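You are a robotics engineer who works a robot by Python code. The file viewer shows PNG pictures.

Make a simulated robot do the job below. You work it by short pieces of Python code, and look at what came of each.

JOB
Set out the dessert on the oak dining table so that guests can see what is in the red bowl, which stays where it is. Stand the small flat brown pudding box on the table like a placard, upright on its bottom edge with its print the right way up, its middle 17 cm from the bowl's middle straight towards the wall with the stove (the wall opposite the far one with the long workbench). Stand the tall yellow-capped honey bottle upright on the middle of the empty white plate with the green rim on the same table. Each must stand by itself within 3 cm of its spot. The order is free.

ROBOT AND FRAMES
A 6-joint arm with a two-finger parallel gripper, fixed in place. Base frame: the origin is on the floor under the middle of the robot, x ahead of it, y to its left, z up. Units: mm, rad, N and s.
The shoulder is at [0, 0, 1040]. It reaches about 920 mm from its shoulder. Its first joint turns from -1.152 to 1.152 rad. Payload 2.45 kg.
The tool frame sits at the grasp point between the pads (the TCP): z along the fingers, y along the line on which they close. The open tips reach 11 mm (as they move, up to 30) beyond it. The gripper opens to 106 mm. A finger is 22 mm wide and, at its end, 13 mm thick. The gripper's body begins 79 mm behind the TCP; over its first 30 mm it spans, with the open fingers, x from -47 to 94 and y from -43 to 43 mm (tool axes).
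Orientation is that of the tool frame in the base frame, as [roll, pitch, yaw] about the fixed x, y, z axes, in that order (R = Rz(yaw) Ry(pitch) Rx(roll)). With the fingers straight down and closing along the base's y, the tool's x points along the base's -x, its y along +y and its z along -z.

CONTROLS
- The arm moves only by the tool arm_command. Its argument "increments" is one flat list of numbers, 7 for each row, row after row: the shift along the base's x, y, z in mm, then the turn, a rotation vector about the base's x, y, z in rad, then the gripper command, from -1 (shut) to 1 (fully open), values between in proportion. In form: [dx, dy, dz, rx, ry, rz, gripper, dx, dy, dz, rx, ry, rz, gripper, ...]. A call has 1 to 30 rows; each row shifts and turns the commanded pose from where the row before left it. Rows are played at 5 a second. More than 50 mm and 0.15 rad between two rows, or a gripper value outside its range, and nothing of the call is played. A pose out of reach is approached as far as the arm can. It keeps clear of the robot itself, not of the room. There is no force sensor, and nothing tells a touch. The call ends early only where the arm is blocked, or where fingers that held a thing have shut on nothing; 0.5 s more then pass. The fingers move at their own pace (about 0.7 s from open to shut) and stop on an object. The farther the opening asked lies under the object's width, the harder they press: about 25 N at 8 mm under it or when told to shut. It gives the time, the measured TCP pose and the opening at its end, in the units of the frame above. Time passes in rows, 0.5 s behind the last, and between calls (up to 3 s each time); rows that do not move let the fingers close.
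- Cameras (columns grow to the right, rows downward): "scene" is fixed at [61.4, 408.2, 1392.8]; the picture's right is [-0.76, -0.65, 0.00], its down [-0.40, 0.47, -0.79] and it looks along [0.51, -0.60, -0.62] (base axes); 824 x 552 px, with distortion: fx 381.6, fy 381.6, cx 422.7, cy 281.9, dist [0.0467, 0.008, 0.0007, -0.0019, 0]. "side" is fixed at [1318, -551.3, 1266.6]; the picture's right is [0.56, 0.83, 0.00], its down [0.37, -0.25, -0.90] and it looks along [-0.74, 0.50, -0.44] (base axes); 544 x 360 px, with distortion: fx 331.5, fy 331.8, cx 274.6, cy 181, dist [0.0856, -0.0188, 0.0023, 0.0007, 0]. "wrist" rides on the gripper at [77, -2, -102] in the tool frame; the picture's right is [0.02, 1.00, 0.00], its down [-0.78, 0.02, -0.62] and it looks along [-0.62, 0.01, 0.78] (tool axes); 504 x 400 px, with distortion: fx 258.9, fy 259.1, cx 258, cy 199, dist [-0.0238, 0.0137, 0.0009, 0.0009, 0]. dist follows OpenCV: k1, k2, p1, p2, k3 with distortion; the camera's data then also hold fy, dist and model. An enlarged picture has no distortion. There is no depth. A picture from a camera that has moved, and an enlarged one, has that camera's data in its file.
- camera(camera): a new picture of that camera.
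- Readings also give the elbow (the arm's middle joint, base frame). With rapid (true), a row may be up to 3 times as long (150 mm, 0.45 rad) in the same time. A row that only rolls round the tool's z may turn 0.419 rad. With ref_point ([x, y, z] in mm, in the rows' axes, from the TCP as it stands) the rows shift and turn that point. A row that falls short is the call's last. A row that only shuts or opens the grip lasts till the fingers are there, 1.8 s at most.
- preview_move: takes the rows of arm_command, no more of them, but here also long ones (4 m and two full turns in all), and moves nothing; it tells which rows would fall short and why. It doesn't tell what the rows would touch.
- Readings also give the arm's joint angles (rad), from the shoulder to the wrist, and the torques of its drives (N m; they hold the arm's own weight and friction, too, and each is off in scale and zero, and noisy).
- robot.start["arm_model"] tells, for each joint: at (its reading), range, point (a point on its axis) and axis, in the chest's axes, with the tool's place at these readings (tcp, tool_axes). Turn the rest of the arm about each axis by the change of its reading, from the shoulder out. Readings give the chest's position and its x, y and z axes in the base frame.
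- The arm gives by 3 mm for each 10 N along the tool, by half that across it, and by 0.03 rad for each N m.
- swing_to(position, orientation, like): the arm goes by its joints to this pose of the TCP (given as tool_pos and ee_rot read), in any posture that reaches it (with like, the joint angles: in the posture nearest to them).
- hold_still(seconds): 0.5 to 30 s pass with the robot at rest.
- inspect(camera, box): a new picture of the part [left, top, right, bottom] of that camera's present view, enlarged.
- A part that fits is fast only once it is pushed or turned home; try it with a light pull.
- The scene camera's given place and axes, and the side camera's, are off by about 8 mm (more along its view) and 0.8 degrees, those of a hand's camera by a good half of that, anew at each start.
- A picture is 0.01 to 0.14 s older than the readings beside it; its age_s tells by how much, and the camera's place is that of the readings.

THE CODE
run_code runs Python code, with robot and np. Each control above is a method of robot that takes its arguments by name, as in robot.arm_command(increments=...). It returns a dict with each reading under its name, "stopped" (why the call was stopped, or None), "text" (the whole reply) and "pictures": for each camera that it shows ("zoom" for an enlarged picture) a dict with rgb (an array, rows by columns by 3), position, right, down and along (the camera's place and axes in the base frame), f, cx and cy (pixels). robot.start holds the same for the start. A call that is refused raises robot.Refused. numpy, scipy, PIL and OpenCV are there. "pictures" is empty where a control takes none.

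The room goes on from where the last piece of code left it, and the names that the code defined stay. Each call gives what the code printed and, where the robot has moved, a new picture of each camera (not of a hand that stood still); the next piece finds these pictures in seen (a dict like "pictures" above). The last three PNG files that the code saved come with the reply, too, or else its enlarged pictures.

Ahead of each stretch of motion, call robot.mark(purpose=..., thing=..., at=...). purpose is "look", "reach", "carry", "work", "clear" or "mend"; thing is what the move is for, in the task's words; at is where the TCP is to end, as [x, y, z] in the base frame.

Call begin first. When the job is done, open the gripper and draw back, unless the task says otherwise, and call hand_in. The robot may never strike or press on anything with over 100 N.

Request:
begin()

```text
The code runs in /workdir/runs/start0.
time: 0.0
tool_pos: [320.1, -225.2, 1137.1]
ee_rot: [-3.139, 0.001, -3.14]
gripper_width: 106.1
joint angles: [0.616, 0.01, 0.0, 1.531, 0.0, 1.569, -0.618]
joint torques: [0.02, -12.49, -0.01, -8.13, -0.07, -0.02, -0.04]
elbow: [-1.7, -3.0, 1352.6]
chest position: [0.6, 0.1, 1040.3]
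chest axes: [[1.0, 0.0004, 0.0], [-0.0004, 1.0, 0.0], [0.0, 0.0, 1.0]]
at 0 s; pictures: scene, wrist, side
```

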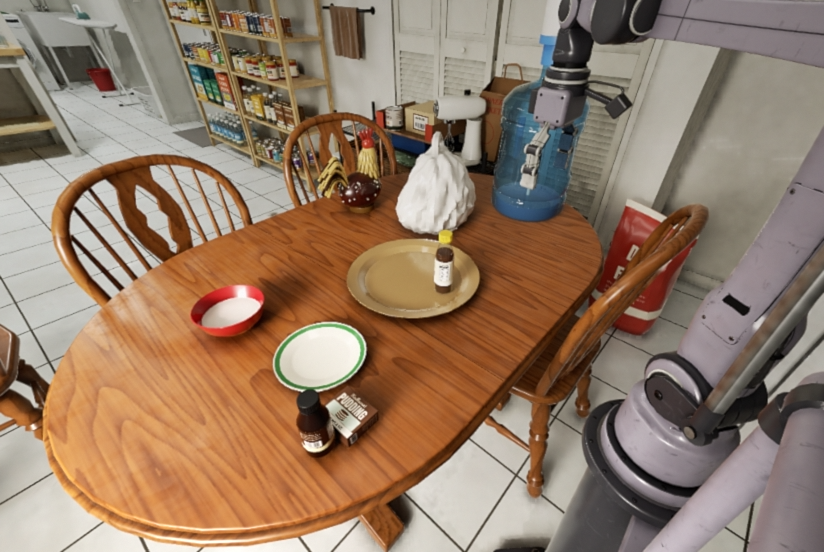

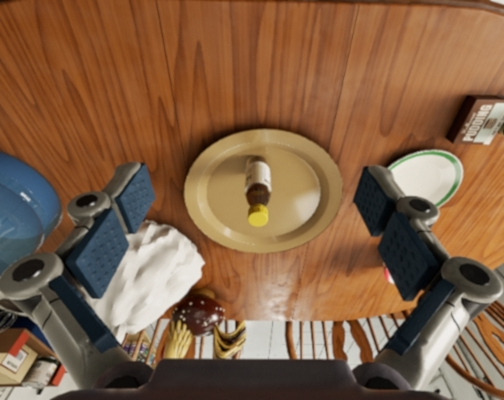

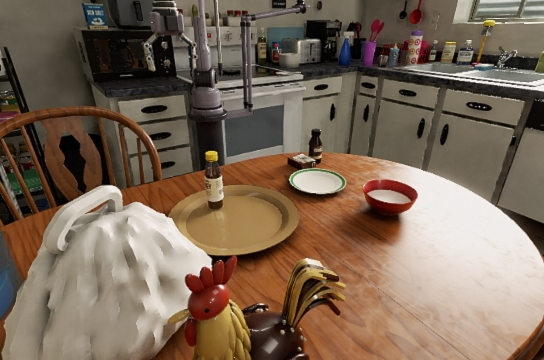

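```python
import json
s=robot.start
for k,v in s.items():
    if k!='pictures': print(k, v)
for c,p in s['pictures'].items():
    print(c,{k:(v if k!='rgb' else v.shape) for k,v in p.items()})
r=robot.inspect(camera='scene', box=[280,360,400,470])
z1=r['pictures']['zoom']
print({k:(v if k!='rgb' else v.shape) for k,v in z1.items()})
r=robot.inspect(camera='side', box=[270,120,350,200])
z2=r['pictures']['zoom']
r=robot.inspect(camera='wrist', box=[424,80,504,160])
z3=r['pictures']['zoom']
```

```text
stopped None
text time: 0.0
tool_pos: [320.1, -225.2, 1137.1]
ee_rot: [-3.139, 0.001, -3.14]
gripper_width: 106.1
joint angles: [0.616, 0.01, 0.0, 1.531, 0.0, 1.569, -0.618]
joint torques: [0.02, -12.49, -0.01, -8.13, -0.07, -0.02, -0.04]
elbow: [-1.7, -3.0, 1352.6]
chest position: [0.6, 0.1, 1040.3]
chest axes: [[1.0, 0.0004, 0.0], [-0.0004, 1.0, 0.0], [0.0, 0.0, 1.0]]
time 0.0
tool_pos [320.1, -225.2, 1137.1]
ee_rot [-3.139, 0.001, -3.14]
gripper_width 106.1
joint angles [0.616, 0.01, 0.0, 1.531, 0.0, 1.569, -0.618]
joint torques [0.02, -12.49, -0.01, -8.13, -0.07, -0.02, -0.04]
elbow [-1.7, -3.0, 1352.6]
chest position [0.6, 0.1, 1040.3]
chest axes [[1.0, 0.0004, 0.0], [-0.0004, 1.0, 0.0], [0.0, 0.0, 1.0]]
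arm_model {'at': [0.61662, 0.01012, 0.0, 1.531, 0.0, 1.56905, -0.61715], 'range': [[-1.11701, 1.11701], [-0.90757, 1.46608], [0.0, 0.0], [0.48869, 2.9147], [-2.86234, 2.86234], [-2.00713, 2.00713], [-3.00197, 3.00197]], 'point': [[0.0, 0.0, -115.0], [0.0, 0.0, 0.0], [0.8, -0.5, 93.6], [2.6, -1.8, 312.0], [237.3, -168.3, 323.5], [318.9, -226.1, 323.5], [319.0, -226.1, 259.5]], 'axis': [[0.0, 0.0, -1.0], [0.0, 0.0, 0.0], [0.0, 0.0, 0.0], [0.0, 0.0, 0.0], [0.8158, -0.5784, 0.0], [0.5783, 0.8158, 0.0], [0.0014, -0.0009, -1.0]], 'slides': [False, False, False, False, False, False, False], 'tcp': [319.2, -226.3, 97.4], 'tool_axes': [[-1.0, -0.0004, -0.0014], [-0.0004, 1.0, -0.0009], [0.0014, -0.0009, -1.0]]}
scene {'position': array([  61.4,  408.2, 1392.8]), 'right': array([-0.7586, -0.6515,  0.    ]), 'down': array([-0.4014,  0.4674, -0.7876]), 'along': array([ 0.5131, -0.5975, -0.6161]), 'f': 381.6, 'cx': 422.7, 'cy': 281.9, 'fy': 381.6, 'dist': array([ 0.0467,  0.008 ,  0.0007, -0.0019,  0.    ]), 'model': 'radial', 'age_s': 0.019, 'rgb': (552, 824, 3)}
wrist {'position': array([ 242. , -227.5, 1241.8]), 'right': array([-2.080e-02,  9.998e-01, -1.000e-04]), 'down': array([0.7821, 0.0164, 0.6229]), 'along': array([ 0.6228,  0.0128, -0.7823]), 'f': 258.9, 'cx': 258.0, 'cy': 199.0, 'fy': 259.1, 'dist': array([-0.0238,  0.0137,  0.0009,  0.0009,  0.    ]), 'model': 'radial', 'age_s': 0.017, 'rgb': (400, 504, 3)}
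side {'position': array([1318. , -551.3, 1266.6]), 'right': array([0.5618, 0.8273, 0.    ]), 'down': array([ 0.3678, -0.2498, -0.8957]), 'along': array([-0.741 ,  0.5032, -0.4446]), 'f': 331.5, 'cx': 274.6, 'cy': 181.0, 'fy': 331.8, 'dist': array([ 0.0856, -0.0188,  0.0023,  0.0007,  0.    ]), 'model': 'radial', 'age_s': 0.07, 'rgb': (360, 544, 3)}
{'position': array([  61.4,  408.2, 1392.8]), 'right': array([-0.7586, -0.6515,  0.    ]), 'down': array([-0.4014,  0.4674, -0.7876]), 'along': array([ 0.5131, -0.5975, -0.6161]), 'f': 1933.4, 'cx': 825.7, 'cy': -391.4, 'age_s': 0.019, 'rgb': (549, 824, 3)}
at 0 s; pictures: 002_zoom.png, 003_zoom.png, 004_zoom.png
```

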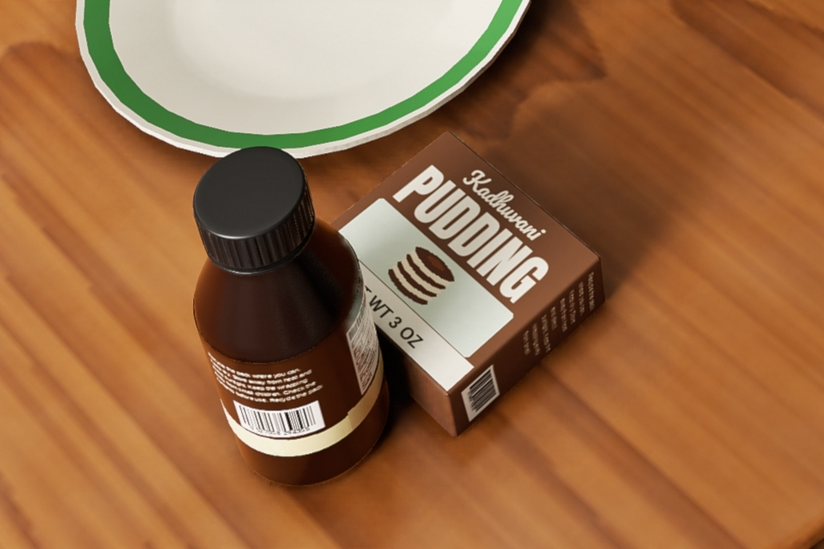

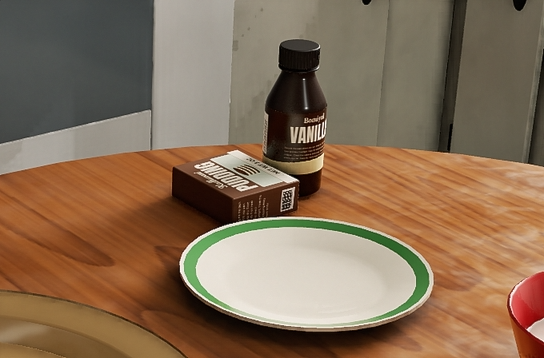

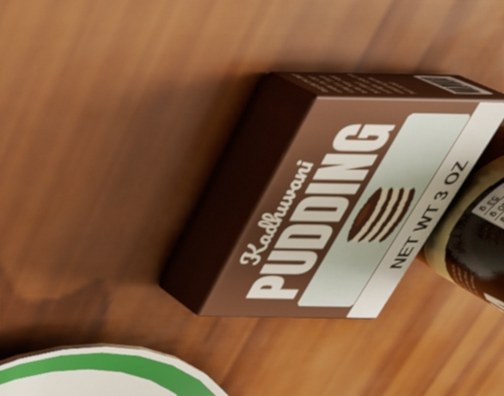

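```python
import cv2
from PIL import Image
from scipy.spatial.transform import Rotation as Rot
from scipy.optimize import least_squares
np.set_printoptions(precision=3,suppress=True)
def ray(p,uv):
    u,v=uv
    fy=p.get('fy',p['f'])
    if 'dist' in p:
        K=np.array([[p['f'],0,p['cx']],[0,fy,p['cy']],[0,0,1.]])
        x,y=cv2.undistortPoints(np.array([[[u,v]]],float),K,np.array(p['dist']))[0,0]
    else:
        x=(u-p['cx'])/p['f'];y=(v-p['cy'])/fy
    d=p['right']*x+p['down']*y+p['along']
    return np.array(p['position'],float),d/np.linalg.norm(d)
def proj(p,P):
    P=np.atleast_2d(P)-p['position']
    c=np.stack([P@p['right'],P@p['down'],P@p['along']],1)
    fy=p.get('fy',p['f'])
    K=np.array([[p['f'],0,p['cx']],[0,fy,p['cy']],[0,0,1.]])
    return cv2.projectPoints(c.astype(float),np.zeros(3),np.zeros(3),K,np.array(p.get('dist',np.zeros(5)),float))[0][:,0]
def onz(p,uv,z):
    o,d=ray(p,uv);return o+d*(z-o[2])/d[2]
def tri(*obs):
    A=np.zeros((3,3));b=np.zeros(3);rs=[]
    for p,uv in obs:
        o,d=ray(p,uv);M=np.eye(3)-np.outer(d,d);A+=M;b+=M@o;rs.append((o,M))
    X=np.linalg.solve(A,b)
    return X,[round(float(np.linalg.norm(M@(X-o))),1) for o,M in rs]
print('TL',tri((z1,(448,131)),(z2,(234,199)),(z3,(198,316))))
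print('TR',tri((z1,(600,258)),(z2,(172,167)),(z3,(317,97))))
print('BR',tri((z1,(448,392)),(z2,(238,150)),(z3,(504,101))))
print('BL',tri((z2,(299,181)),(z3,(377,318))))
print('TRlow',tri((z1,(605,300)),(z2,(172,194)),(z3,(271,72))))
print('TLlow',tri((z2,(234,226)),(z3,(159,284))))
a1=robot.inspect(camera='scene', box=[180,270,380,400])['pictures']['zoom']
a2=robot.inspect(camera='side', box=[280,150,430,230])['pictures']['zoom']
a3=robot.inspect(camera='scene', box=[390,220,500,305])['pictures']['zoom']
```

```text
TL (array([461.406, 153.693, 786.351]), [5.1, 4.9, 1.3])
TR (array([377.923, 153.7  , 786.067]), [6.0, 5.7, 2.0])
BR (array([379.085, 222.737, 785.907]), [6.5, 4.4, 2.7])
BL (array([458.228, 221.312, 786.235]), [2.8, 2.8])
TRlow (array([377.408, 154.09 , 760.438]), [6.2, 5.2, 2.1])
TLlow (array([458.323, 151.791, 761.054]), [0.6, 0.6])
at 0 s; pictures: 005_zoom.png, 006_zoom.png, 007_zoom.png
```

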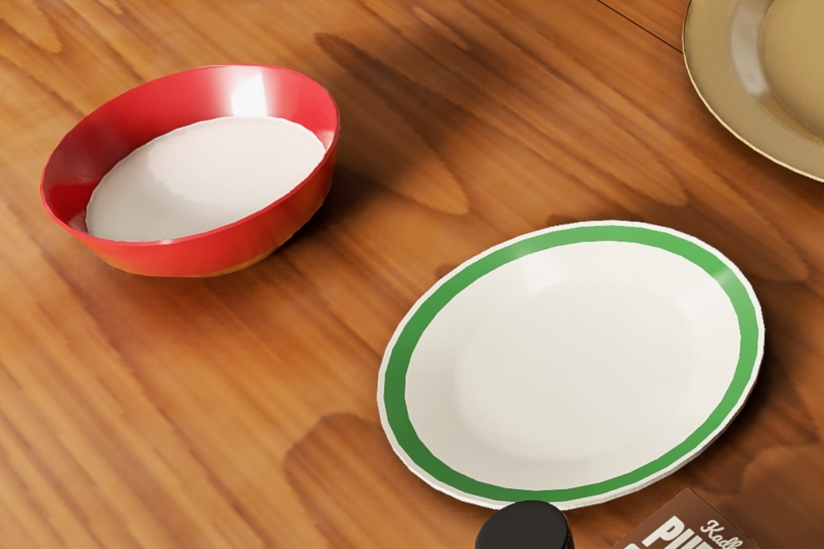

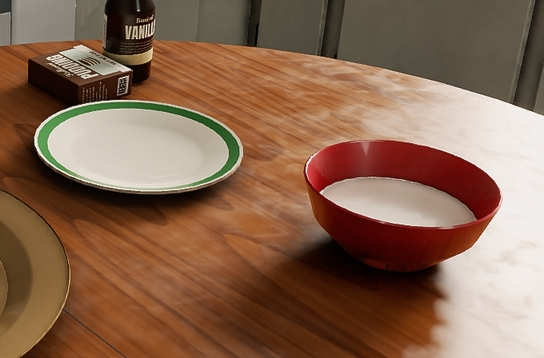

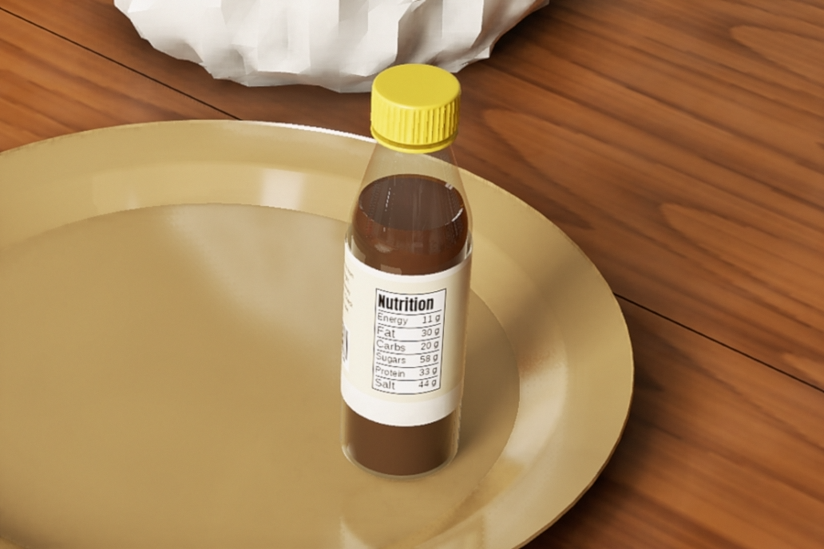

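```python
b1=robot.inspect(camera='side', box=[165,140,265,220])['pictures']['zoom']
b2=robot.inspect(camera='wrist', box=[205,145,310,235])['pictures']['zoom']
b3=robot.inspect(camera='side', box=[80,0,380,180])['pictures']['zoom']
```

```text
at 0 s; pictures: 008_zoom.png, 009_zoom.png, 010_zoom.png
```

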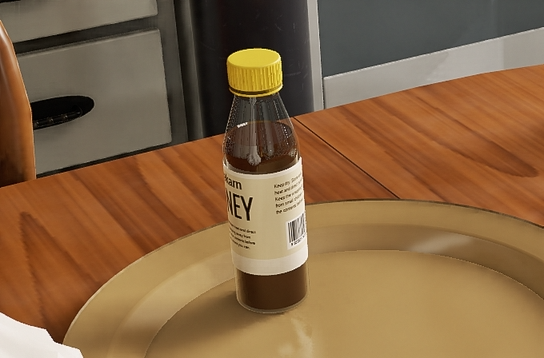

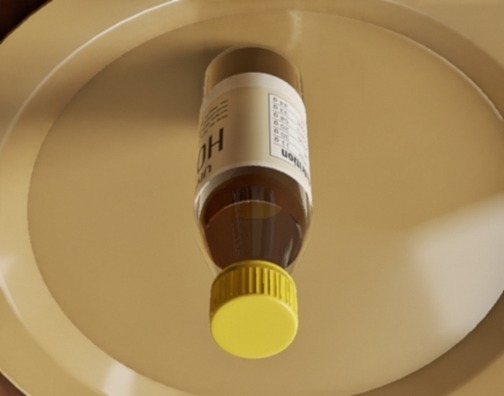

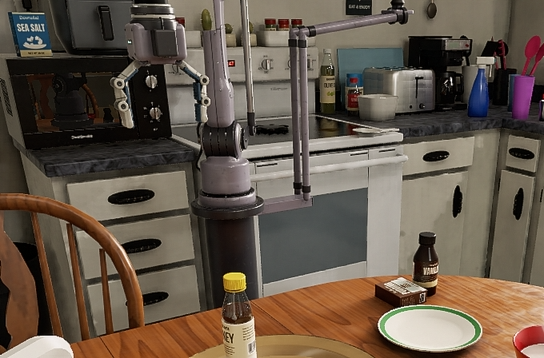

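```python
c1=robot.inspect(camera='scene', box=[0,0,330,220])['pictures']['zoom']
c2=robot.inspect(camera='scene', box=[380,380,640,552])['pictures']['zoom']
c3=robot.inspect(camera='wrist', box=[370,130,480,220])['pictures']['zoom']
```

```text
at 0 s; pictures: 011_zoom.png, 012_zoom.png, 013_zoom.png
```

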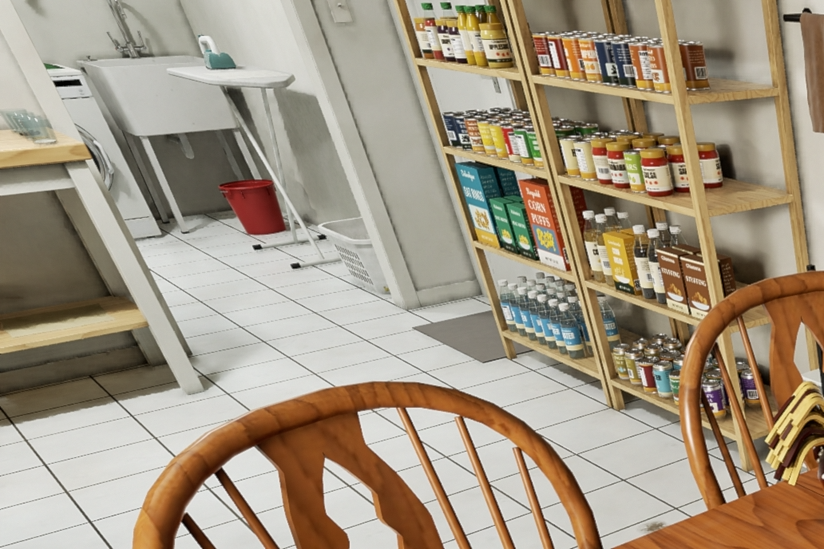

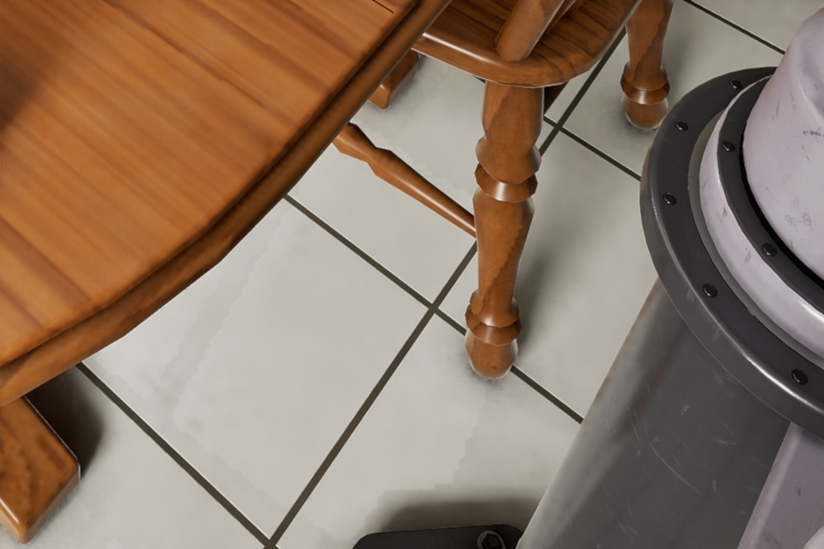

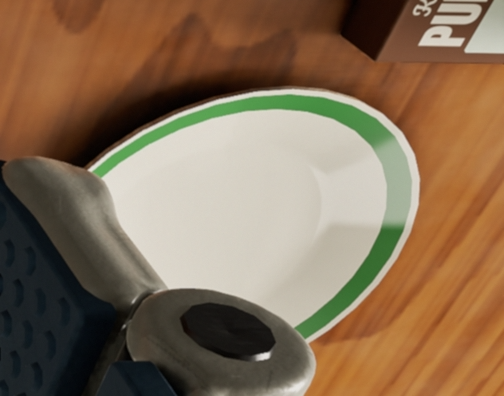

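```python
def ang(p,a,b,z=0):
    A=onz(p,a,z);B=onz(p,b,z);d=B-A;return A,B,np.degrees(np.arctan2(d[1],d[0]))
print(ang(c2,(581,420),(286,196)))
print(ang(c2,(271,544),(79,365)))
print(ang(c2,(271,544),(625,30)))
print(ang(c1,(110,546),(0,410)))
print(ang(b3,(255,149),(402,133),915))
print('honey cap top',tri((a3,(416,85)),(b1,(254,58)),(b2,(254,326))))
print('honey base',tri((a3,(400,441)),(b1,(272,297)),(b2,(253,80))))
print('vanilla cap top',tri((z1,(248,191)),(z2,(300,46))))
def fitcirc(obs,x0):
    def res(x):
        out=[]
        for p,pts in obs:
            for uv in pts:
                P=onz(p,uv,x[2]);out.append(np.hypot(P[0]-x[0],P[1]-x[1])-x[3])
        return out
    r=least_squares(res,x0);return r.x,np.std(r.fun)
def fitc_z(p,pts,z):
    P=np.array([onz(p,uv,z) for uv in pts])
    r=least_squares(lambda x:np.hypot(P[:,0]-x[0],P[:,1]-x[1])-x[2],[P[:,0].mean(),P[:,1].mean(),50]);return r.x,np.std(r.fun)
bowl_a1=[(41,190),(60,145),(110,101),(170,74),(240,64),(300,73),(335,100),(338,140),(310,178),(260,213),(190,238),(120,246),(65,229)]
bowl_a2=[(304,170),(320,150),(360,139),(410,143),(460,158),(492,179),(502,199),(485,219),(440,229),(390,224),(340,206),(312,186)]
plate_a1=[(377,395),(395,331),(445,276),(520,236),(610,220),(690,234),(745,275),(765,335),(745,398),(690,457),(610,499),(470,502),(410,468)]
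plate_a2=[(34,138),(55,113),(120,99),(180,107),(225,126),(243,152),(225,177),(160,193),(100,186),(55,166)]
plate_c3=[(90,164),(150,124),(220,99),(290,88),(350,96),(398,130),(418,180),(405,240),(370,292),(320,335)]
print('bowl',fitcirc([(a1,bowl_a1),(a2,bowl_a2)],[750,150,820,80]))
print('plate',fitcirc([(a1,plate_a1),(a2,plate_a2),(c3,plate_c3)],[550,80,780,100]))
for z in (770,775,780,785):
    print(z,fitc_z(a1,plate_a1,z),fitc_z(a2,plate_a2,z),fitc_z(c3,plate_c3,z))
for z in (805,810,815,820):
    print(z,fitc_z(a1,bowl_a1,z),fitc_z(a2,bowl_a2,z))
```

```text
(array([  63.337, -311.283,    0.   ]), array([ 443.963, -315.696,    0.   ]), np.float64(-0.6642963701786456))
(array([244.676,  -7.472,   0.   ]), array([501.15,  -8.18,   0.  ]), np.float64(-0.15808941611289554))
(array([244.676,  -7.472,   0.   ]), array([ 232.426, -816.964,   -0.   ]), np.float64(-90.86701864203626))
(array([3718.126,  257.263,    0.   ]), array([5287.445,  244.128,    0.   ]), np.float64(-0.47956153455698664))
(array([-487.016,  309.781,  915.   ]), array([-475.73 ,  889.723,  915.   ]), np.float64(88.88514524564299))
honey cap top (array([ 527.93 , -220.227,  932.36 ]), [4.0, 2.6, 2.3])
honey base (array([ 525.667, -220.773,  763.971]), [4.3, 3.2, 1.7])
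vanilla cap top (array([423.797, 249.162, 887.49 ]), [5.4, 5.4])
bowl (array([809.912, 194.695, 819.569,  73.238]), np.float64(3.4500245114993318))
plate (array([576.307, 131.886, 775.233,  95.015]), np.float64(3.3240258548728043))
770 (array([584.246, 132.459,  95.545]), np.float64(0.37183963015867166)) (array([565.2  , 134.726,  94.938]), np.float64(1.8615359314070377)) (array([578.774, 136.435,  96.722]), np.float64(0.394284005851384))
775 (array([580.048, 134.672,  94.778]), np.float64(0.3688544051252584)) (array([572.779, 127.819,  93.982]), np.float64(1.8427931209820743)) (array([575.205, 132.578,  95.697]), np.float64(0.3901054979470731))
780 (array([575.851, 136.886,  94.011]), np.float64(0.3658691800918886)) (array([580.359, 120.912,  93.026]), np.float64(1.8240503105571202)) (array([571.636, 128.721,  94.672]), np.float64(0.3859269900427509))
785 (array([571.653, 139.1  ,  93.244]), np.float64(0.3628839550585048)) (array([587.938, 114.005,  92.07 ]), np.float64(1.8053075001321417)) (array([568.067, 124.865,  93.647]), np.float64(0.3817484821384297))
805 (array([831.79 , 192.882,  75.535]), np.float64(0.7837954218576919)) (array([790.229, 215.326,  75.045]), np.float64(1.259884869919019))
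810 (array([825.236, 194.713,  74.892]), np.float64(0.7771282270477252)) (array([795.946, 207.022,  74.232]), np.float64(1.246237936752637))
815 (array([818.683, 196.545,  74.25 ]), np.float64(0.7704610322377612)) (array([801.662, 198.718,  73.419]), np.float64(1.2325910035863026))
820 (array([812.13 , 198.376,  73.607]), np.float64(0.7637938374278198)) (array([807.379, 190.414,  72.607]), np.float64(1.218944070419905))
at 0 s; pictures: none, as the robot has not moved
```

```python
S=s['pictures']['scene'];D=s['pictures']['side'];W=s['pictures']['wrist']
def topview(p,z,x0=300,x1=950,y0=-100,y1=450,sc=1.5):
    xs=np.arange(x1,x0,-1/sc);ys=np.arange(y1,y0,-1/sc)
    X,Y=np.meshgrid(xs,ys,indexing='ij')
    P=np.stack([X.ravel(),Y.ravel(),np.full(X.size,z)],1)
    uv=proj(p,P).reshape(X.shape+(2,)).astype(np.float32)
    im=cv2.remap(p['rgb'],uv[...,0],uv[...,1],cv2.INTER_CUBIC)
    for x in range(int(np.ceil(x0/50))*50,x1,50):
        r=int((x1-x)*sc);cv2.line(im,(0,r),(im.shape[1],r),(0,255,255),1);cv2.putText(im,str(x),(2,r-2),0,.4,(255,255,255))
    for y in range(int(np.ceil(y0/50))*50,y1,50):
        c=int((y1-y)*sc);cv2.line(im,(c,0),(c,im.shape[0]),(0,255,255),1);cv2.putText(im,str(y),(c+2,12),0,.4,(255,255,255))
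    return im
Image.fromarray(topview(S,760)).save('top_scene.png')
Image.fromarray(topview(D,760)).save('top_side.png')
for p in (a1,a2,c3,z1): print({k:(v if k!='rgb' else v.shape) for k,v in p.items()})
```

```text
{'position': array([  61.4,  408.2, 1392.8]), 'right': array([-0.759, -0.651,  0.   ]), 'down': array([-0.401,  0.467, -0.788]), 'along': array([ 0.513, -0.598, -0.616]), 'f': 1613.7, 'cx': 1003.1, 'cy': 51.6, 'age_s': 0.019, 'rgb': (549, 824, 3)}
{'position': array([1318. , -551.3, 1266.6]), 'right': array([0.562, 0.827, 0.   ]), 'down': array([ 0.368, -0.25 , -0.896]), 'along': array([-0.741,  0.503, -0.445]), 'f': 1224.8, 'cx': -20.0, 'cy': 146.1, 'age_s': 0.07, 'rgb': (358, 544, 3)}
{'position': array([ 242. , -227.5, 1241.8]), 'right': array([-0.021,  1.   , -0.   ]), 'down': array([0.782, 0.016, 0.623]), 'along': array([ 0.623,  0.013, -0.782]), 'f': 1127.2, 'cx': -480.0, 'cy': 303.9, 'age_s': 0.017, 'rgb': (396, 504, 3)}
{'position': array([  61.4,  408.2, 1392.8]), 'right': array([-0.759, -0.651,  0.   ]), 'down': array([-0.401,  0.467, -0.788]), 'along': array([ 0.513, -0.598, -0.616]), 'f': 1933.4, 'cx': 825.7, 'cy': -391.4, 'age_s': 0.019, 'rgb': (549, 824, 3)}
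at 0 s; pictures: top_scene.png, top_side.png
```

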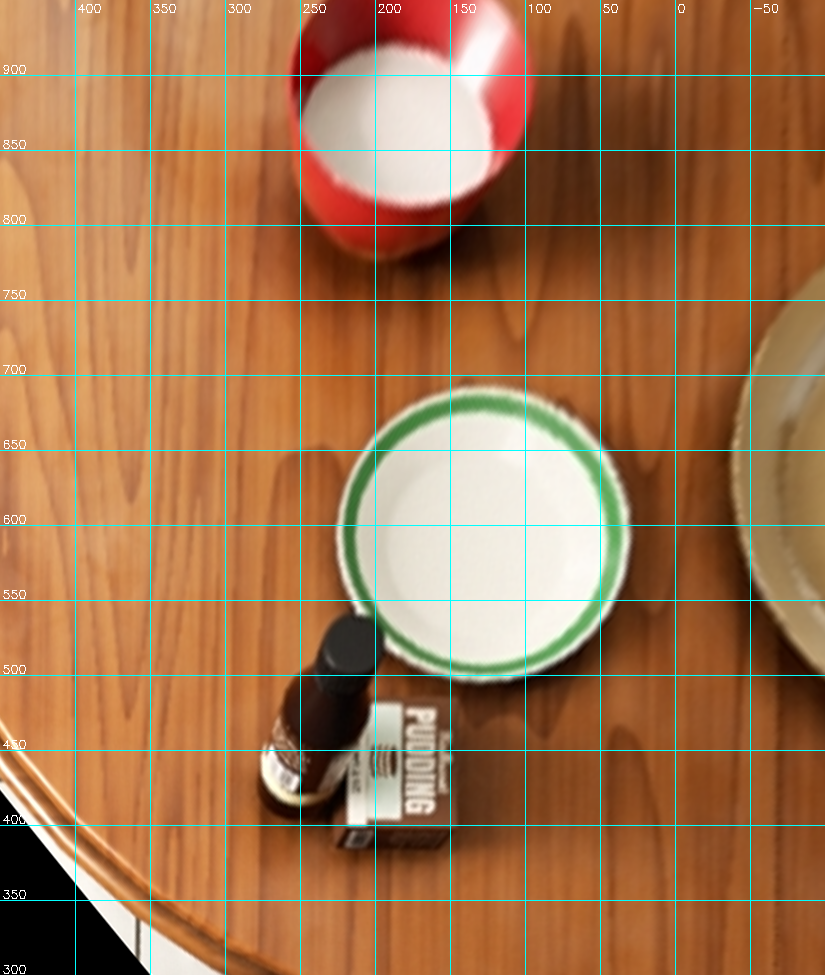

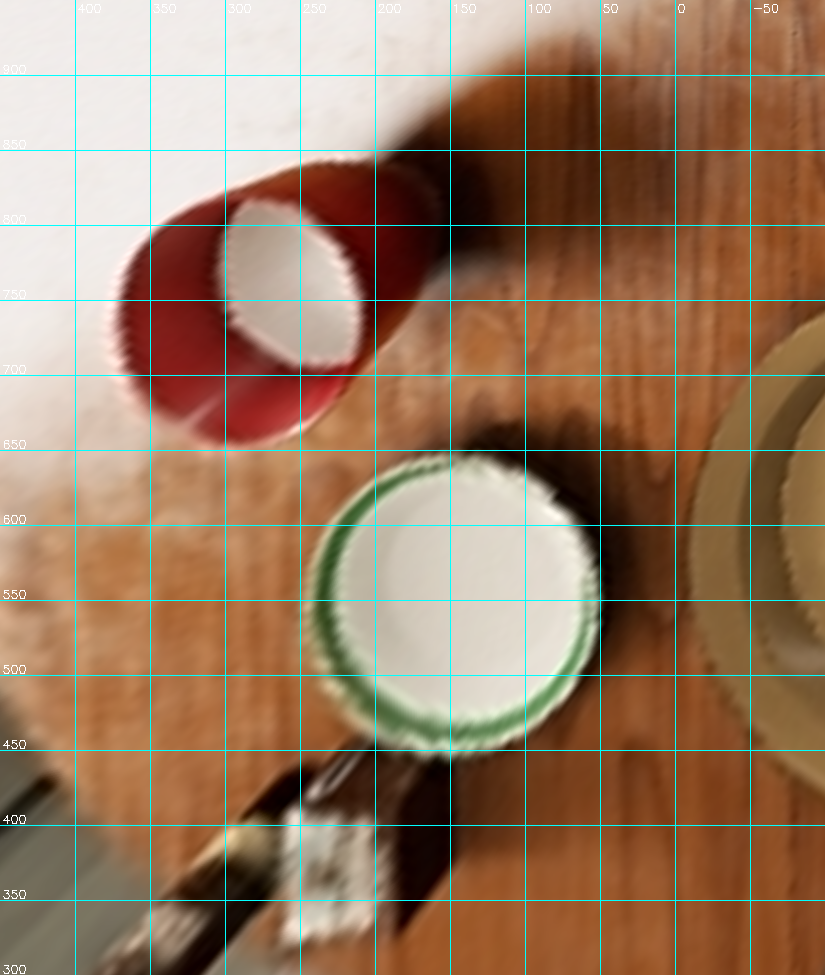

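```python
g1=robot.inspect(camera='scene', box=[480,70,660,200])['pictures']['zoom']
g2=robot.inspect(camera='side', box=[120,0,230,80])['pictures']['zoom']
Image.fromarray(g1['rgb']).save('g1.png')
Image.fromarray(cv2.resize(g2['rgb'],None,fx=2,fy=2,interpolation=cv2.INTER_CUBIC)).save('g2.png')
Image.fromarray(cv2.resize(W['rgb'],None,fx=2,fy=2,interpolation=cv2.INTER_CUBIC)).save('w.png')
```

```text
at 0 s; pictures: g1.png, g2.png, w.png
```

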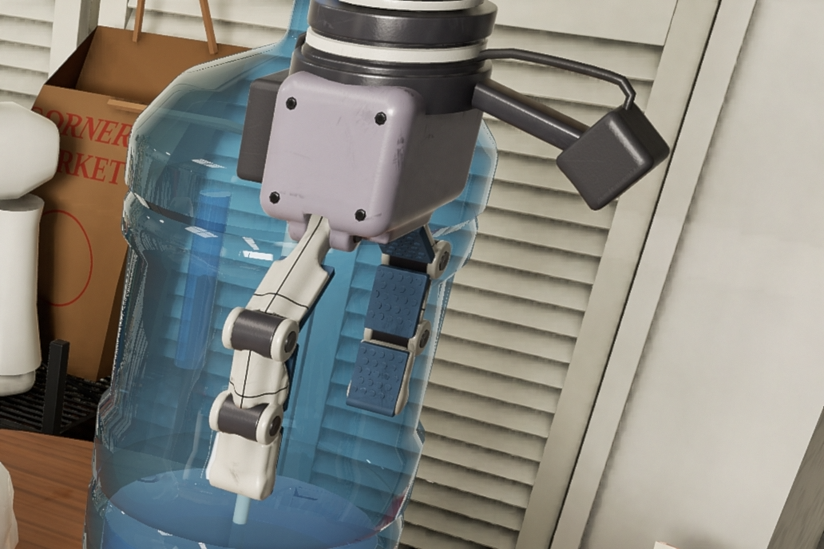

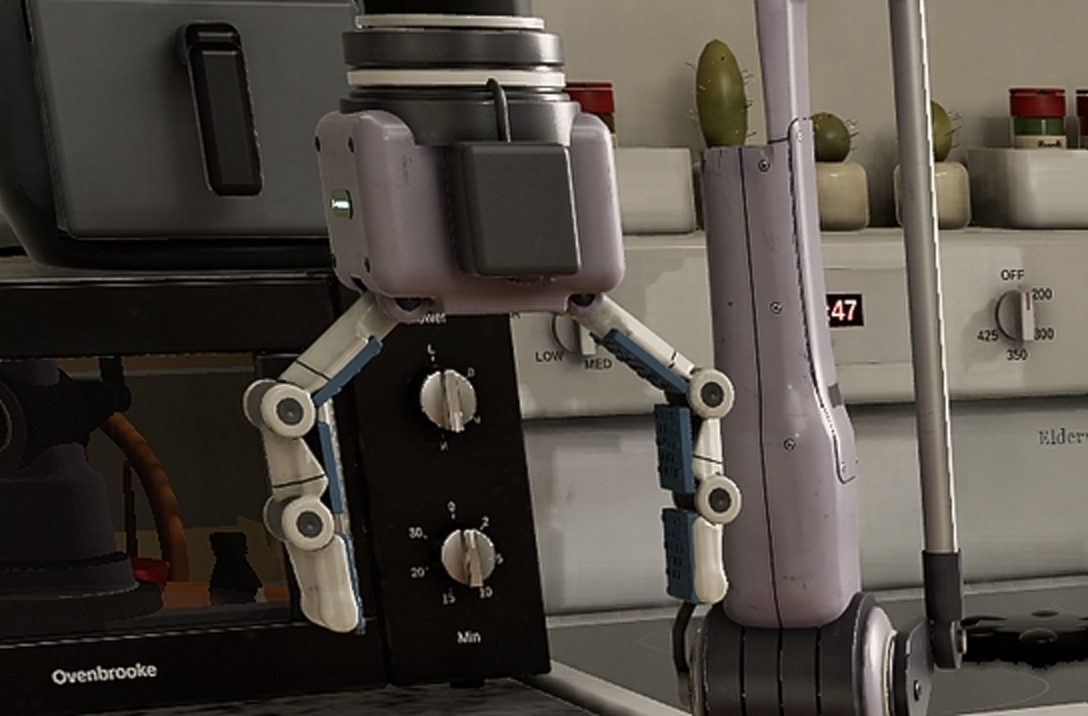

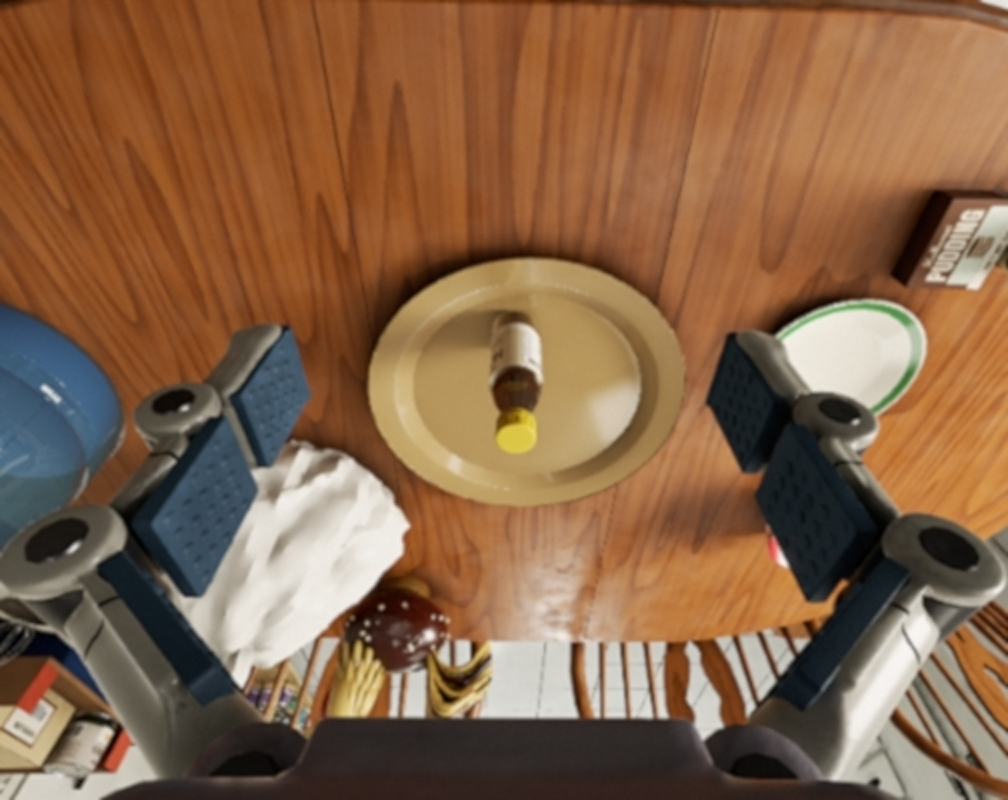

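```python
g3=robot.inspect(camera='wrist', box=[50,140,190,310])['pictures']['zoom']
g4=robot.inspect(camera='wrist', box=[330,140,470,310])['pictures']['zoom']
g5=robot.inspect(camera='scene', box=[500,110,610,195])['pictures']['zoom']
def sv(p,name,k=2):
    Image.fromarray(cv2.resize(p['rgb'] if isinstance(p,dict) else p,None,fx=k,fy=k,interpolation=cv2.INTER_CUBIC)).save(name)
sv(g3,'g3.png');sv(g4,'g4.png');sv(g5,'g5.png',1)
```

```text
at 0 s; pictures: g3.png, g4.png, g5.png
```

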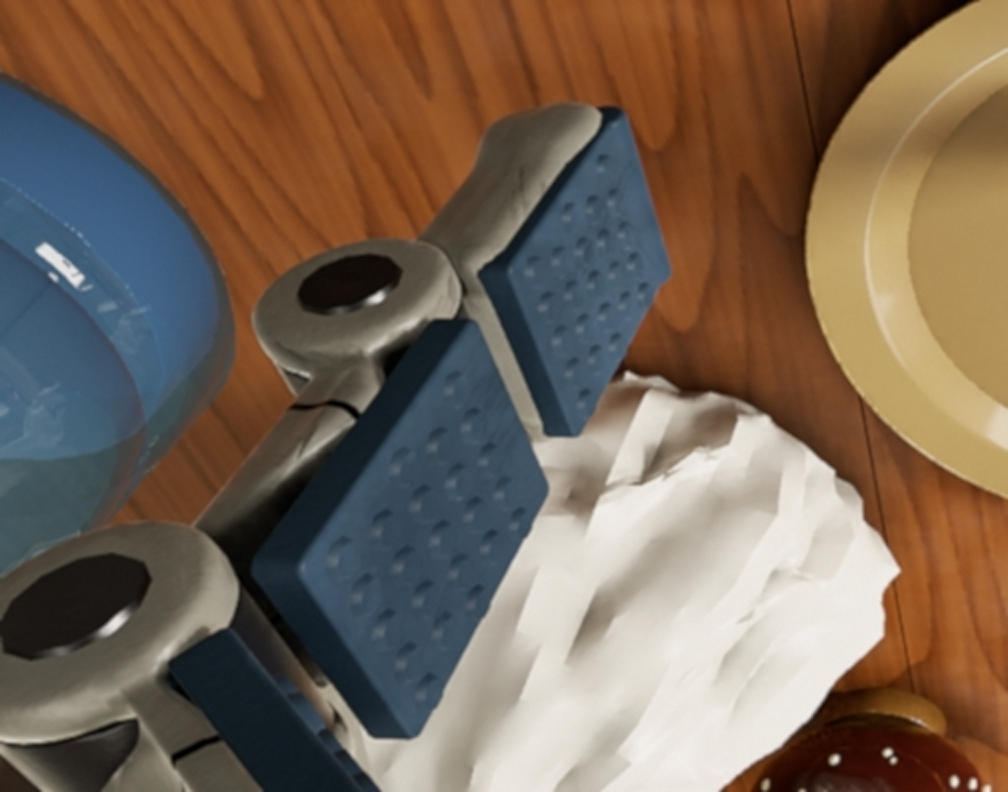

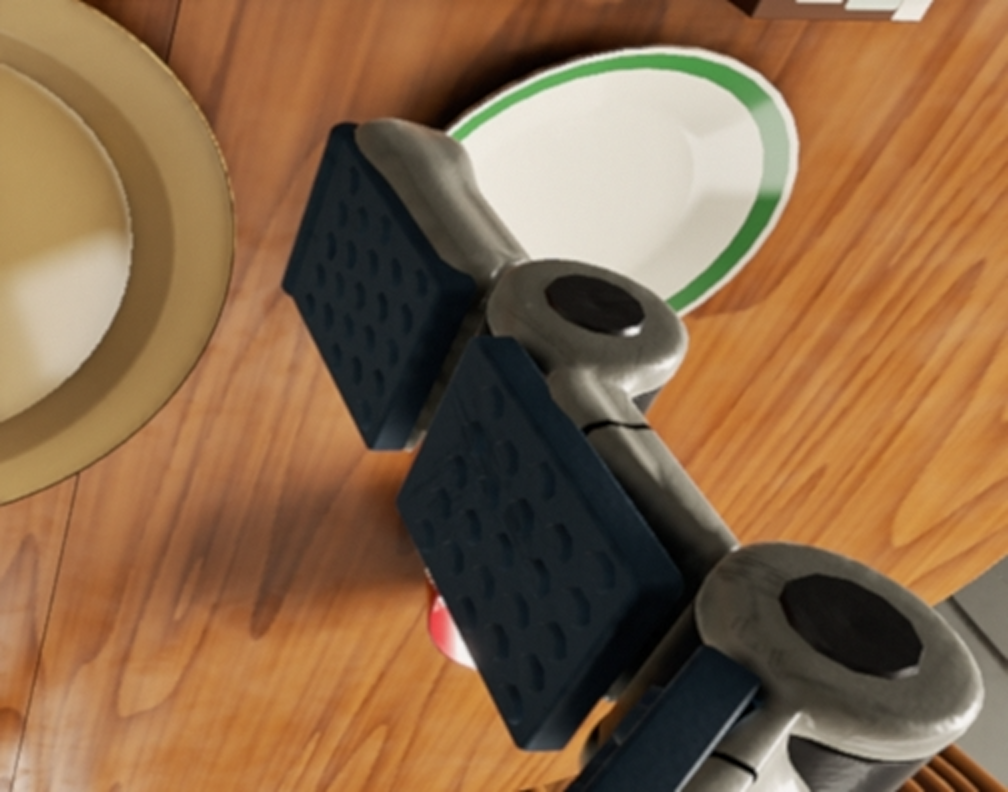

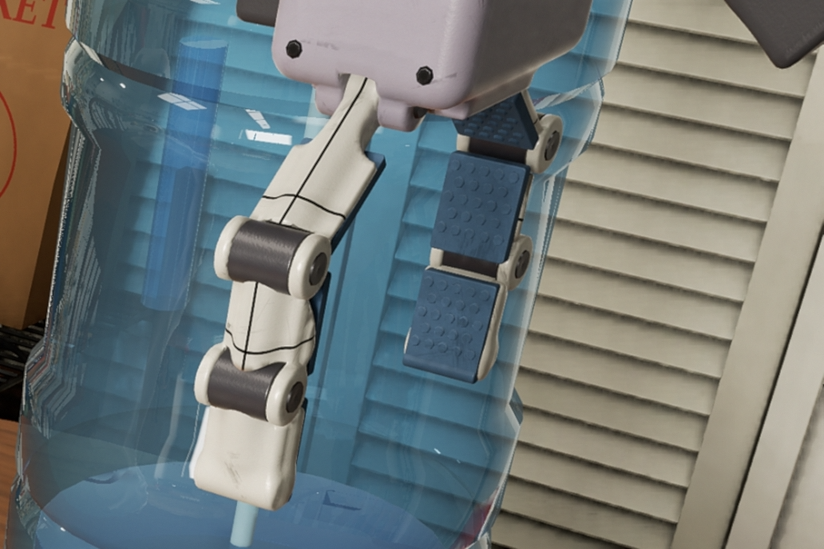

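```python
d1=robot.inspect(camera='side', box=[345,168,435,228])['pictures']['zoom']
d2=robot.inspect(camera='side', box=[270,140,360,200])['pictures']['zoom']
d3=robot.inspect(camera='scene', box=[160,262,298,354])['pictures']['zoom']
sv(d1,'d1.png');sv(d2,'d2.png');sv(d3,'d3.png',1)
```

```text
at 0 s; pictures: d1.png, d2.png, d3.png
```

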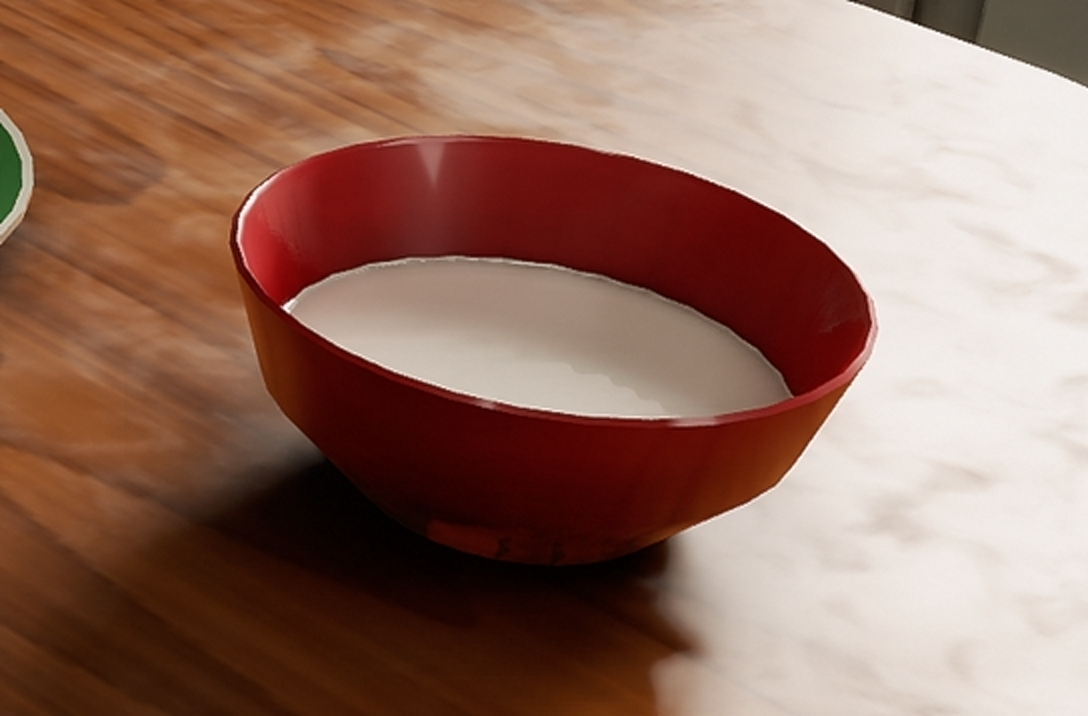

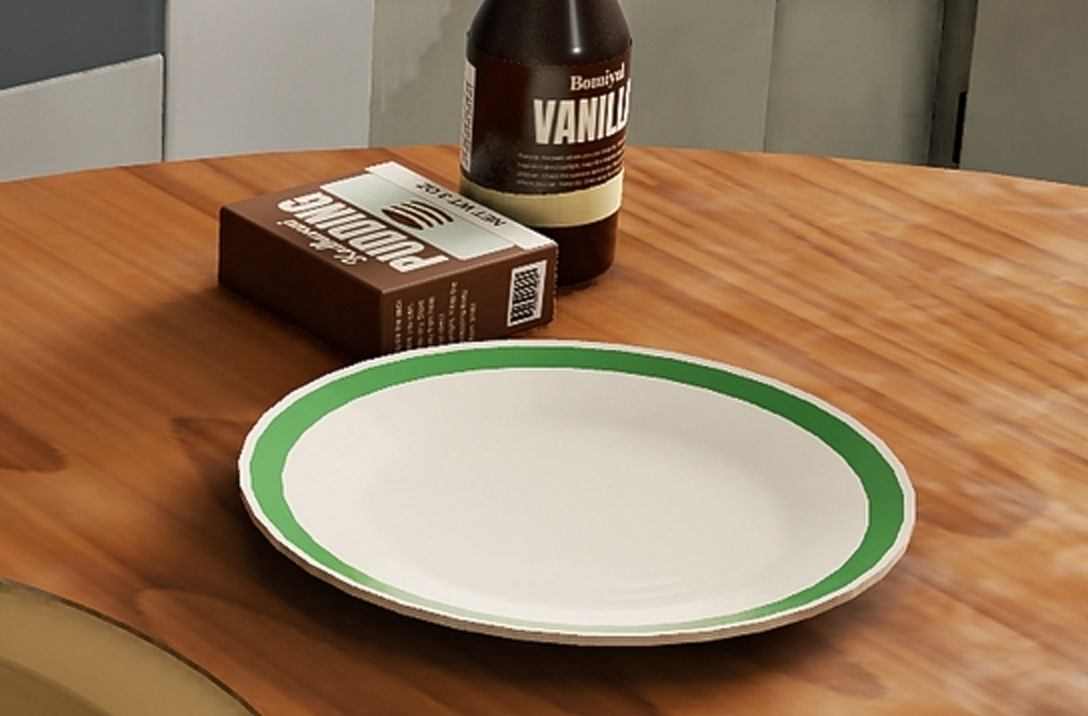

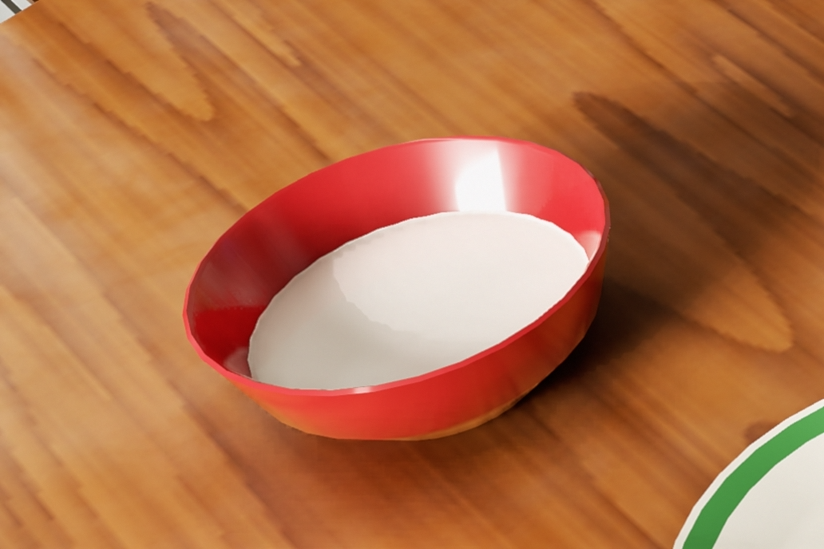

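```python
def h(uv,k=2): return ((uv[0]+.5)/k-.5,(uv[1]+.5)/k-.5)
def pose_of(r): return np.array(r['tool_pos'],float),Rot.from_euler('xyz',r['ee_rot']).as_matrix()
T0=pose_of(s)
for p in (S,z1,a1,a3,c1,c2,g1,g5,d3): p['cam']='scene'
for p in (D,z2,a2,b1,b3,g2,d1,d2): p['cam']='side'
for p in (W,z3,b2,c3,g3,g4): p['cam']='wrist';p['T']=T0
def corr(p,V):
    c=V[p['cam']];q=dict(p)
    dt=c[:3];rv=c[3:]*1e-3
    if p['cam']=='wrist':
        Rt=p['T'][1];dt=Rt@dt;rv=Rt@rv
    Rm=Rot.from_rotvec(rv).as_matrix()
    q['position']=p['position']+dt
    for k in('right','down','along'):q[k]=Rm@p[k]
    return q
def green_inner(p,n=40):
    im=p['rgb'].astype(int)
    m=((im[...,1]-im[...,0])>18)&((im[...,1]-im[...,2])>18)
    return m
def pz(p,P):
    P=np.atleast_2d(P)-p['position']
    if 'dist' in p: return proj(p,P+p['position'])
    a=P@p['along'];return np.stack([p['cx']+p['f']*(P@p['right'])/a,p['cy']+p['f']*(P@p['down'])/a],1)
def onzs(p,uv,z):
    uv=np.array(uv,float)
    if 'dist' in p: return np.array([onz(p,u,z) for u in uv])
    d=np.outer((uv[:,0]-p['cx'])/p['f'],p['right'])+np.outer((uv[:,1]-p['cy'])/p['f'],p['down'])+p['along']
    return p['position']+d*((z-p['position'][2])/d[:,2])[:,None]
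V0=dict(scene=np.zeros(6),side=np.zeros(6),wrist=np.zeros(6),
 cap1=np.array([13,62,-48.]),cap2=np.array([13,62,-18.]),pad=np.array([10,11,-12,-18,-42.]),
 box=np.array([419,188,786,0,82,69,26.]),plate=np.array([576,132,777,95.]),bowl=np.array([810,195,819,73.]),
 hcap=np.array([528,-220,932.]),vcap=np.array([424,249,887.]),tile=np.array([0,240,-8,305.]))
def tl(T,v): return T[0]+T[1]@np.array(v,float)
def capf(n,sx,sy): return lambda V: tl(T0,V[n]*[sx,sy,1])
def padf(k,sx,sy): return lambda V: tl(T0,[sx*V['pad'][0],sy*53.3,V['pad'][k]])
def boxf(sx,sy,low):
    def f(V):
        b=V['box'];a=np.radians(b[3]);u=sx*b[4]/2;v=sy*b[5]/2
        return np.array([b[0]+u*np.cos(a)-v*np.sin(a),b[1]+u*np.sin(a)+v*np.cos(a),b[2]-low*b[6]])
    return f
PO=[(g3,h((75,606)),capf('cap1',1,-1),.4),(g3,h((350,283)),capf('cap2',1,-1),.4),(g4,h((851,626)),capf('cap1',1,1),.4),(g4,h((595,305)),capf('cap2',1,1),.4),
(g5,(318,270),capf('cap1',1,1),.6),(g5,(294,398),capf('cap2',1,1),.6),(g5,(551,145),capf('cap1',1,-1),.6),(g5,(522,264),capf('cap2',1,-1),.6),
(g2,h((288,410)),capf('cap1',-1,-1),.6),(g2,h((309,524)),capf('cap2',-1,-1),.6),(g2,h((712,393)),capf('cap1',-1,1),.6),(g2,h((719,499)),capf('cap2',-1,1),.6)]
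for uv,k,sx in [((622,110),1,1),((671,272),1,-1),((499,272),2,1),((580,434),2,-1),((475,322),3,1),((549,490),3,-1),((300,572),4,1),((417,735),4,-1)]: PO.append((g3,h(uv),padf(k,sx,-1),.6))
for uv,k,sx in [((335,126),1,1),((283,287),1,-1),((368,447),2,-1),((478,337),3,1),((397,503),3,-1),((520,748),4,-1)]: PO.append((g4,h(uv),padf(k,sx,1),.6))
for uv,k,sx in [((474,382),1,1),((404,364),1,-1),((496,286),2,1),((425,269),2,-1),((505,263),3,1),((431,246),3,-1),((527,168),4,1),((452,152),4,-1)]: PO.append((g5,uv,padf(k,sx,-1),1.))
PO+=[(z1,(448,131),boxf(1,-1,0),.7),(z1,(600,258),boxf(-1,-1,0),.7),(z1,(448,392),boxf(-1,1,0),.7),(z1,(605,300),boxf(-1,-1,1),.7),(z1,(456,436),boxf(-1,1,1),.7),
(z3,(198,316),boxf(1,-1,0),.7),(z3,(317,97),boxf(-1,-1,0),.7),(z3,(377,318),boxf(1,1,0),.7),(z3,(271,72),boxf(-1,-1,1),.7),(z3,(159,284),boxf(1,-1,1),.7),
(d2,h((383,292)),boxf(1,-1,0),.7),(d2,h((220,207)),boxf(-1,-1,0),.7),(d2,h((392,161)),boxf(-1,1,0),.7),(d2,h((557,243)),boxf(1,1,0),.7),(d2,h((219,282)),boxf(-1,-1,1),.7),(d2,h((552,321)),boxf(1,1,1),.7),
(a3,(416,85),lambda V:V['hcap'],.7),(b1,(254,58),lambda V:V['hcap'],.7),(b2,(254,326),lambda V:V['hcap'],.7),
(z1,(248,191),lambda V:V['vcap'],.7),(z2,(300,46),lambda V:V['vcap'],.7)]
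def tilef(i,j):
    def f(V):
        t=V['tile'];a=np.radians(t[0]);u=i*t[3];v=j*t[3]
        return np.array([t[1]+u*np.cos(a)-v*np.sin(a),t[2]+u*np.sin(a)+v*np.cos(a),0])
    return f
PO+=[(c2,(271,544),tilef(0,0),2),(c2,(433,308),tilef(0,-1),2),(c2,(558,126),tilef(0,-2),2)]
bowl_d1=[h(u) for u in [(230,240),(250,192),(310,157),(380,140),(450,135),(550,141),(650,162),(750,198),(830,249),(868,295),(877,330),(850,378),(780,413),(700,426),(600,424),(500,411),(400,383),(320,346),(262,299)]]
bowl_d3=[(183,315),(192,275),(222,235),(280,190),(350,158),(420,140),(480,137),(540,146),(590,174),(609,220),(598,265),(550,317),(480,359),(400,386),(330,395),(260,389),(205,360)]
plate_d2=[h(u) for u in [(238,465),(258,420),(310,383),(400,352),(500,340),(600,341),(700,357),(800,391),(880,441),(914,495),(890,555),(820,600),(730,628),(620,637),(520,630),(420,609),(330,574),(265,528)]]
CO=[(d1,bowl_d1,'bowl',1.5),(d3,bowl_d3,'bowl',1.2),(d2,plate_d2,'plate',1.5),(a1,plate_a1,'plate',1.),(c3,plate_c3,'plate',1.)]
EXTRA=[]
def solve(Vinit,verbose=True):
    keys=list(Vinit);idx=np.cumsum([0]+[len(Vinit[k]) for k in keys])
    def un(x): return {k:x[idx[i]:idx[i+1]] for i,k in enumerate(keys)}
    def res(x,sep=False):
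        V=un(x);out=[];cache={}
        def C(p):
            if id(p) not in cache: cache[id(p)]=corr(p,V)
            return cache[id(p)]
        for p,uv,f,sg in PO:
            q=C(p);P=f(V);dist=(P-q['position'])@q['along']
            out.append((pz(q,P)[0]-uv)*dist/q['f']/sg)
        for p,pts,n,sg in CO:
            c=V[n] if isinstance(n,str) else n(V);P=onzs(C(p),pts,c[2]);out.append((np.hypot(P[:,0]-c[0],P[:,1]-c[1])-c[3])/sg)
        for e in EXTRA: out.append(np.atleast_1d(e(V,C)))
        for k,(a,b) in dict(scene=(7,10),side=(7,10),wrist=(4,6)).items():
            out.append(V[k][:3]/a);out.append(V[k][3:]/b)
        out.append([(V['pad'][1]-10.5)/1.])
        return out if sep else np.concatenate(out)
    r=least_squares(res,np.concatenate([Vinit[k] for k in keys]),loss='soft_l1',f_scale=2)
    V=un(r.x);sd=un(np.sqrt(np.diag(np.linalg.pinv(r.jac.T@r.jac))))
    if verbose:
        for k in keys: print(k,V[k].round(1),'+-',sd[k].round(1))
        print('rms',np.sqrt(np.mean(r.fun**2)),[ (i,np.round(np.abs(o).max(),1)) for i,o in enumerate(res(r.x,True)) if np.abs(o).max()>2])
    return V
V=solve(V0)
```

```text
scene [ -3.4  -6.2  -4.9 -12.6   1.3  10.2] +- [2.2 3.4 2.3 2.6 2.4 2.7]
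side [-1.5 -0.5 -0.6  4.1 -0.5 -1. ] +- [5.  3.4 2.5 1.8 2.3 3. ]
wrist [-2.6  2.6  7.6  0.1 -6.3  0.6] +- [0.3 0.4 1.1 2.1 2.6 2.7]
cap1 [ 11.2  65.8 -51.8] +- [0.4 0.4 1.1]
cap2 [ 11.4  64.9 -20.1] +- [0.4 0.4 1.1]
pad [ 10.4  10.  -16.7 -23.5 -48.4] +- [0.2 1.  1.2 1.1 1.1]
box [419.9 183.4 789.3   0.   82.3  69.1  26.3] +- [1.6 2.1 2.3 0.3 0.6 0.5 0.5]
plate [573.9 128.  778.7  93.8] +- [1.9 2.1 2.4 0.5]
bowl [805.2 194.3 820.5  73.7] +- [2.9 2.7 2.4 0.4]
hcap [ 526.5 -219.7  935.3] +- [1.4 1.  1.7]
vcap [421.6 245.7 889.3] +- [1.8 2.5 2.1]
tile [ -0.1 244.  -29.1 308.9] +- [0.3 3.5 3.9 1.7]
rms 0.4895678185560721 []
at 0 s; pictures: none, as the robot has not moved
```

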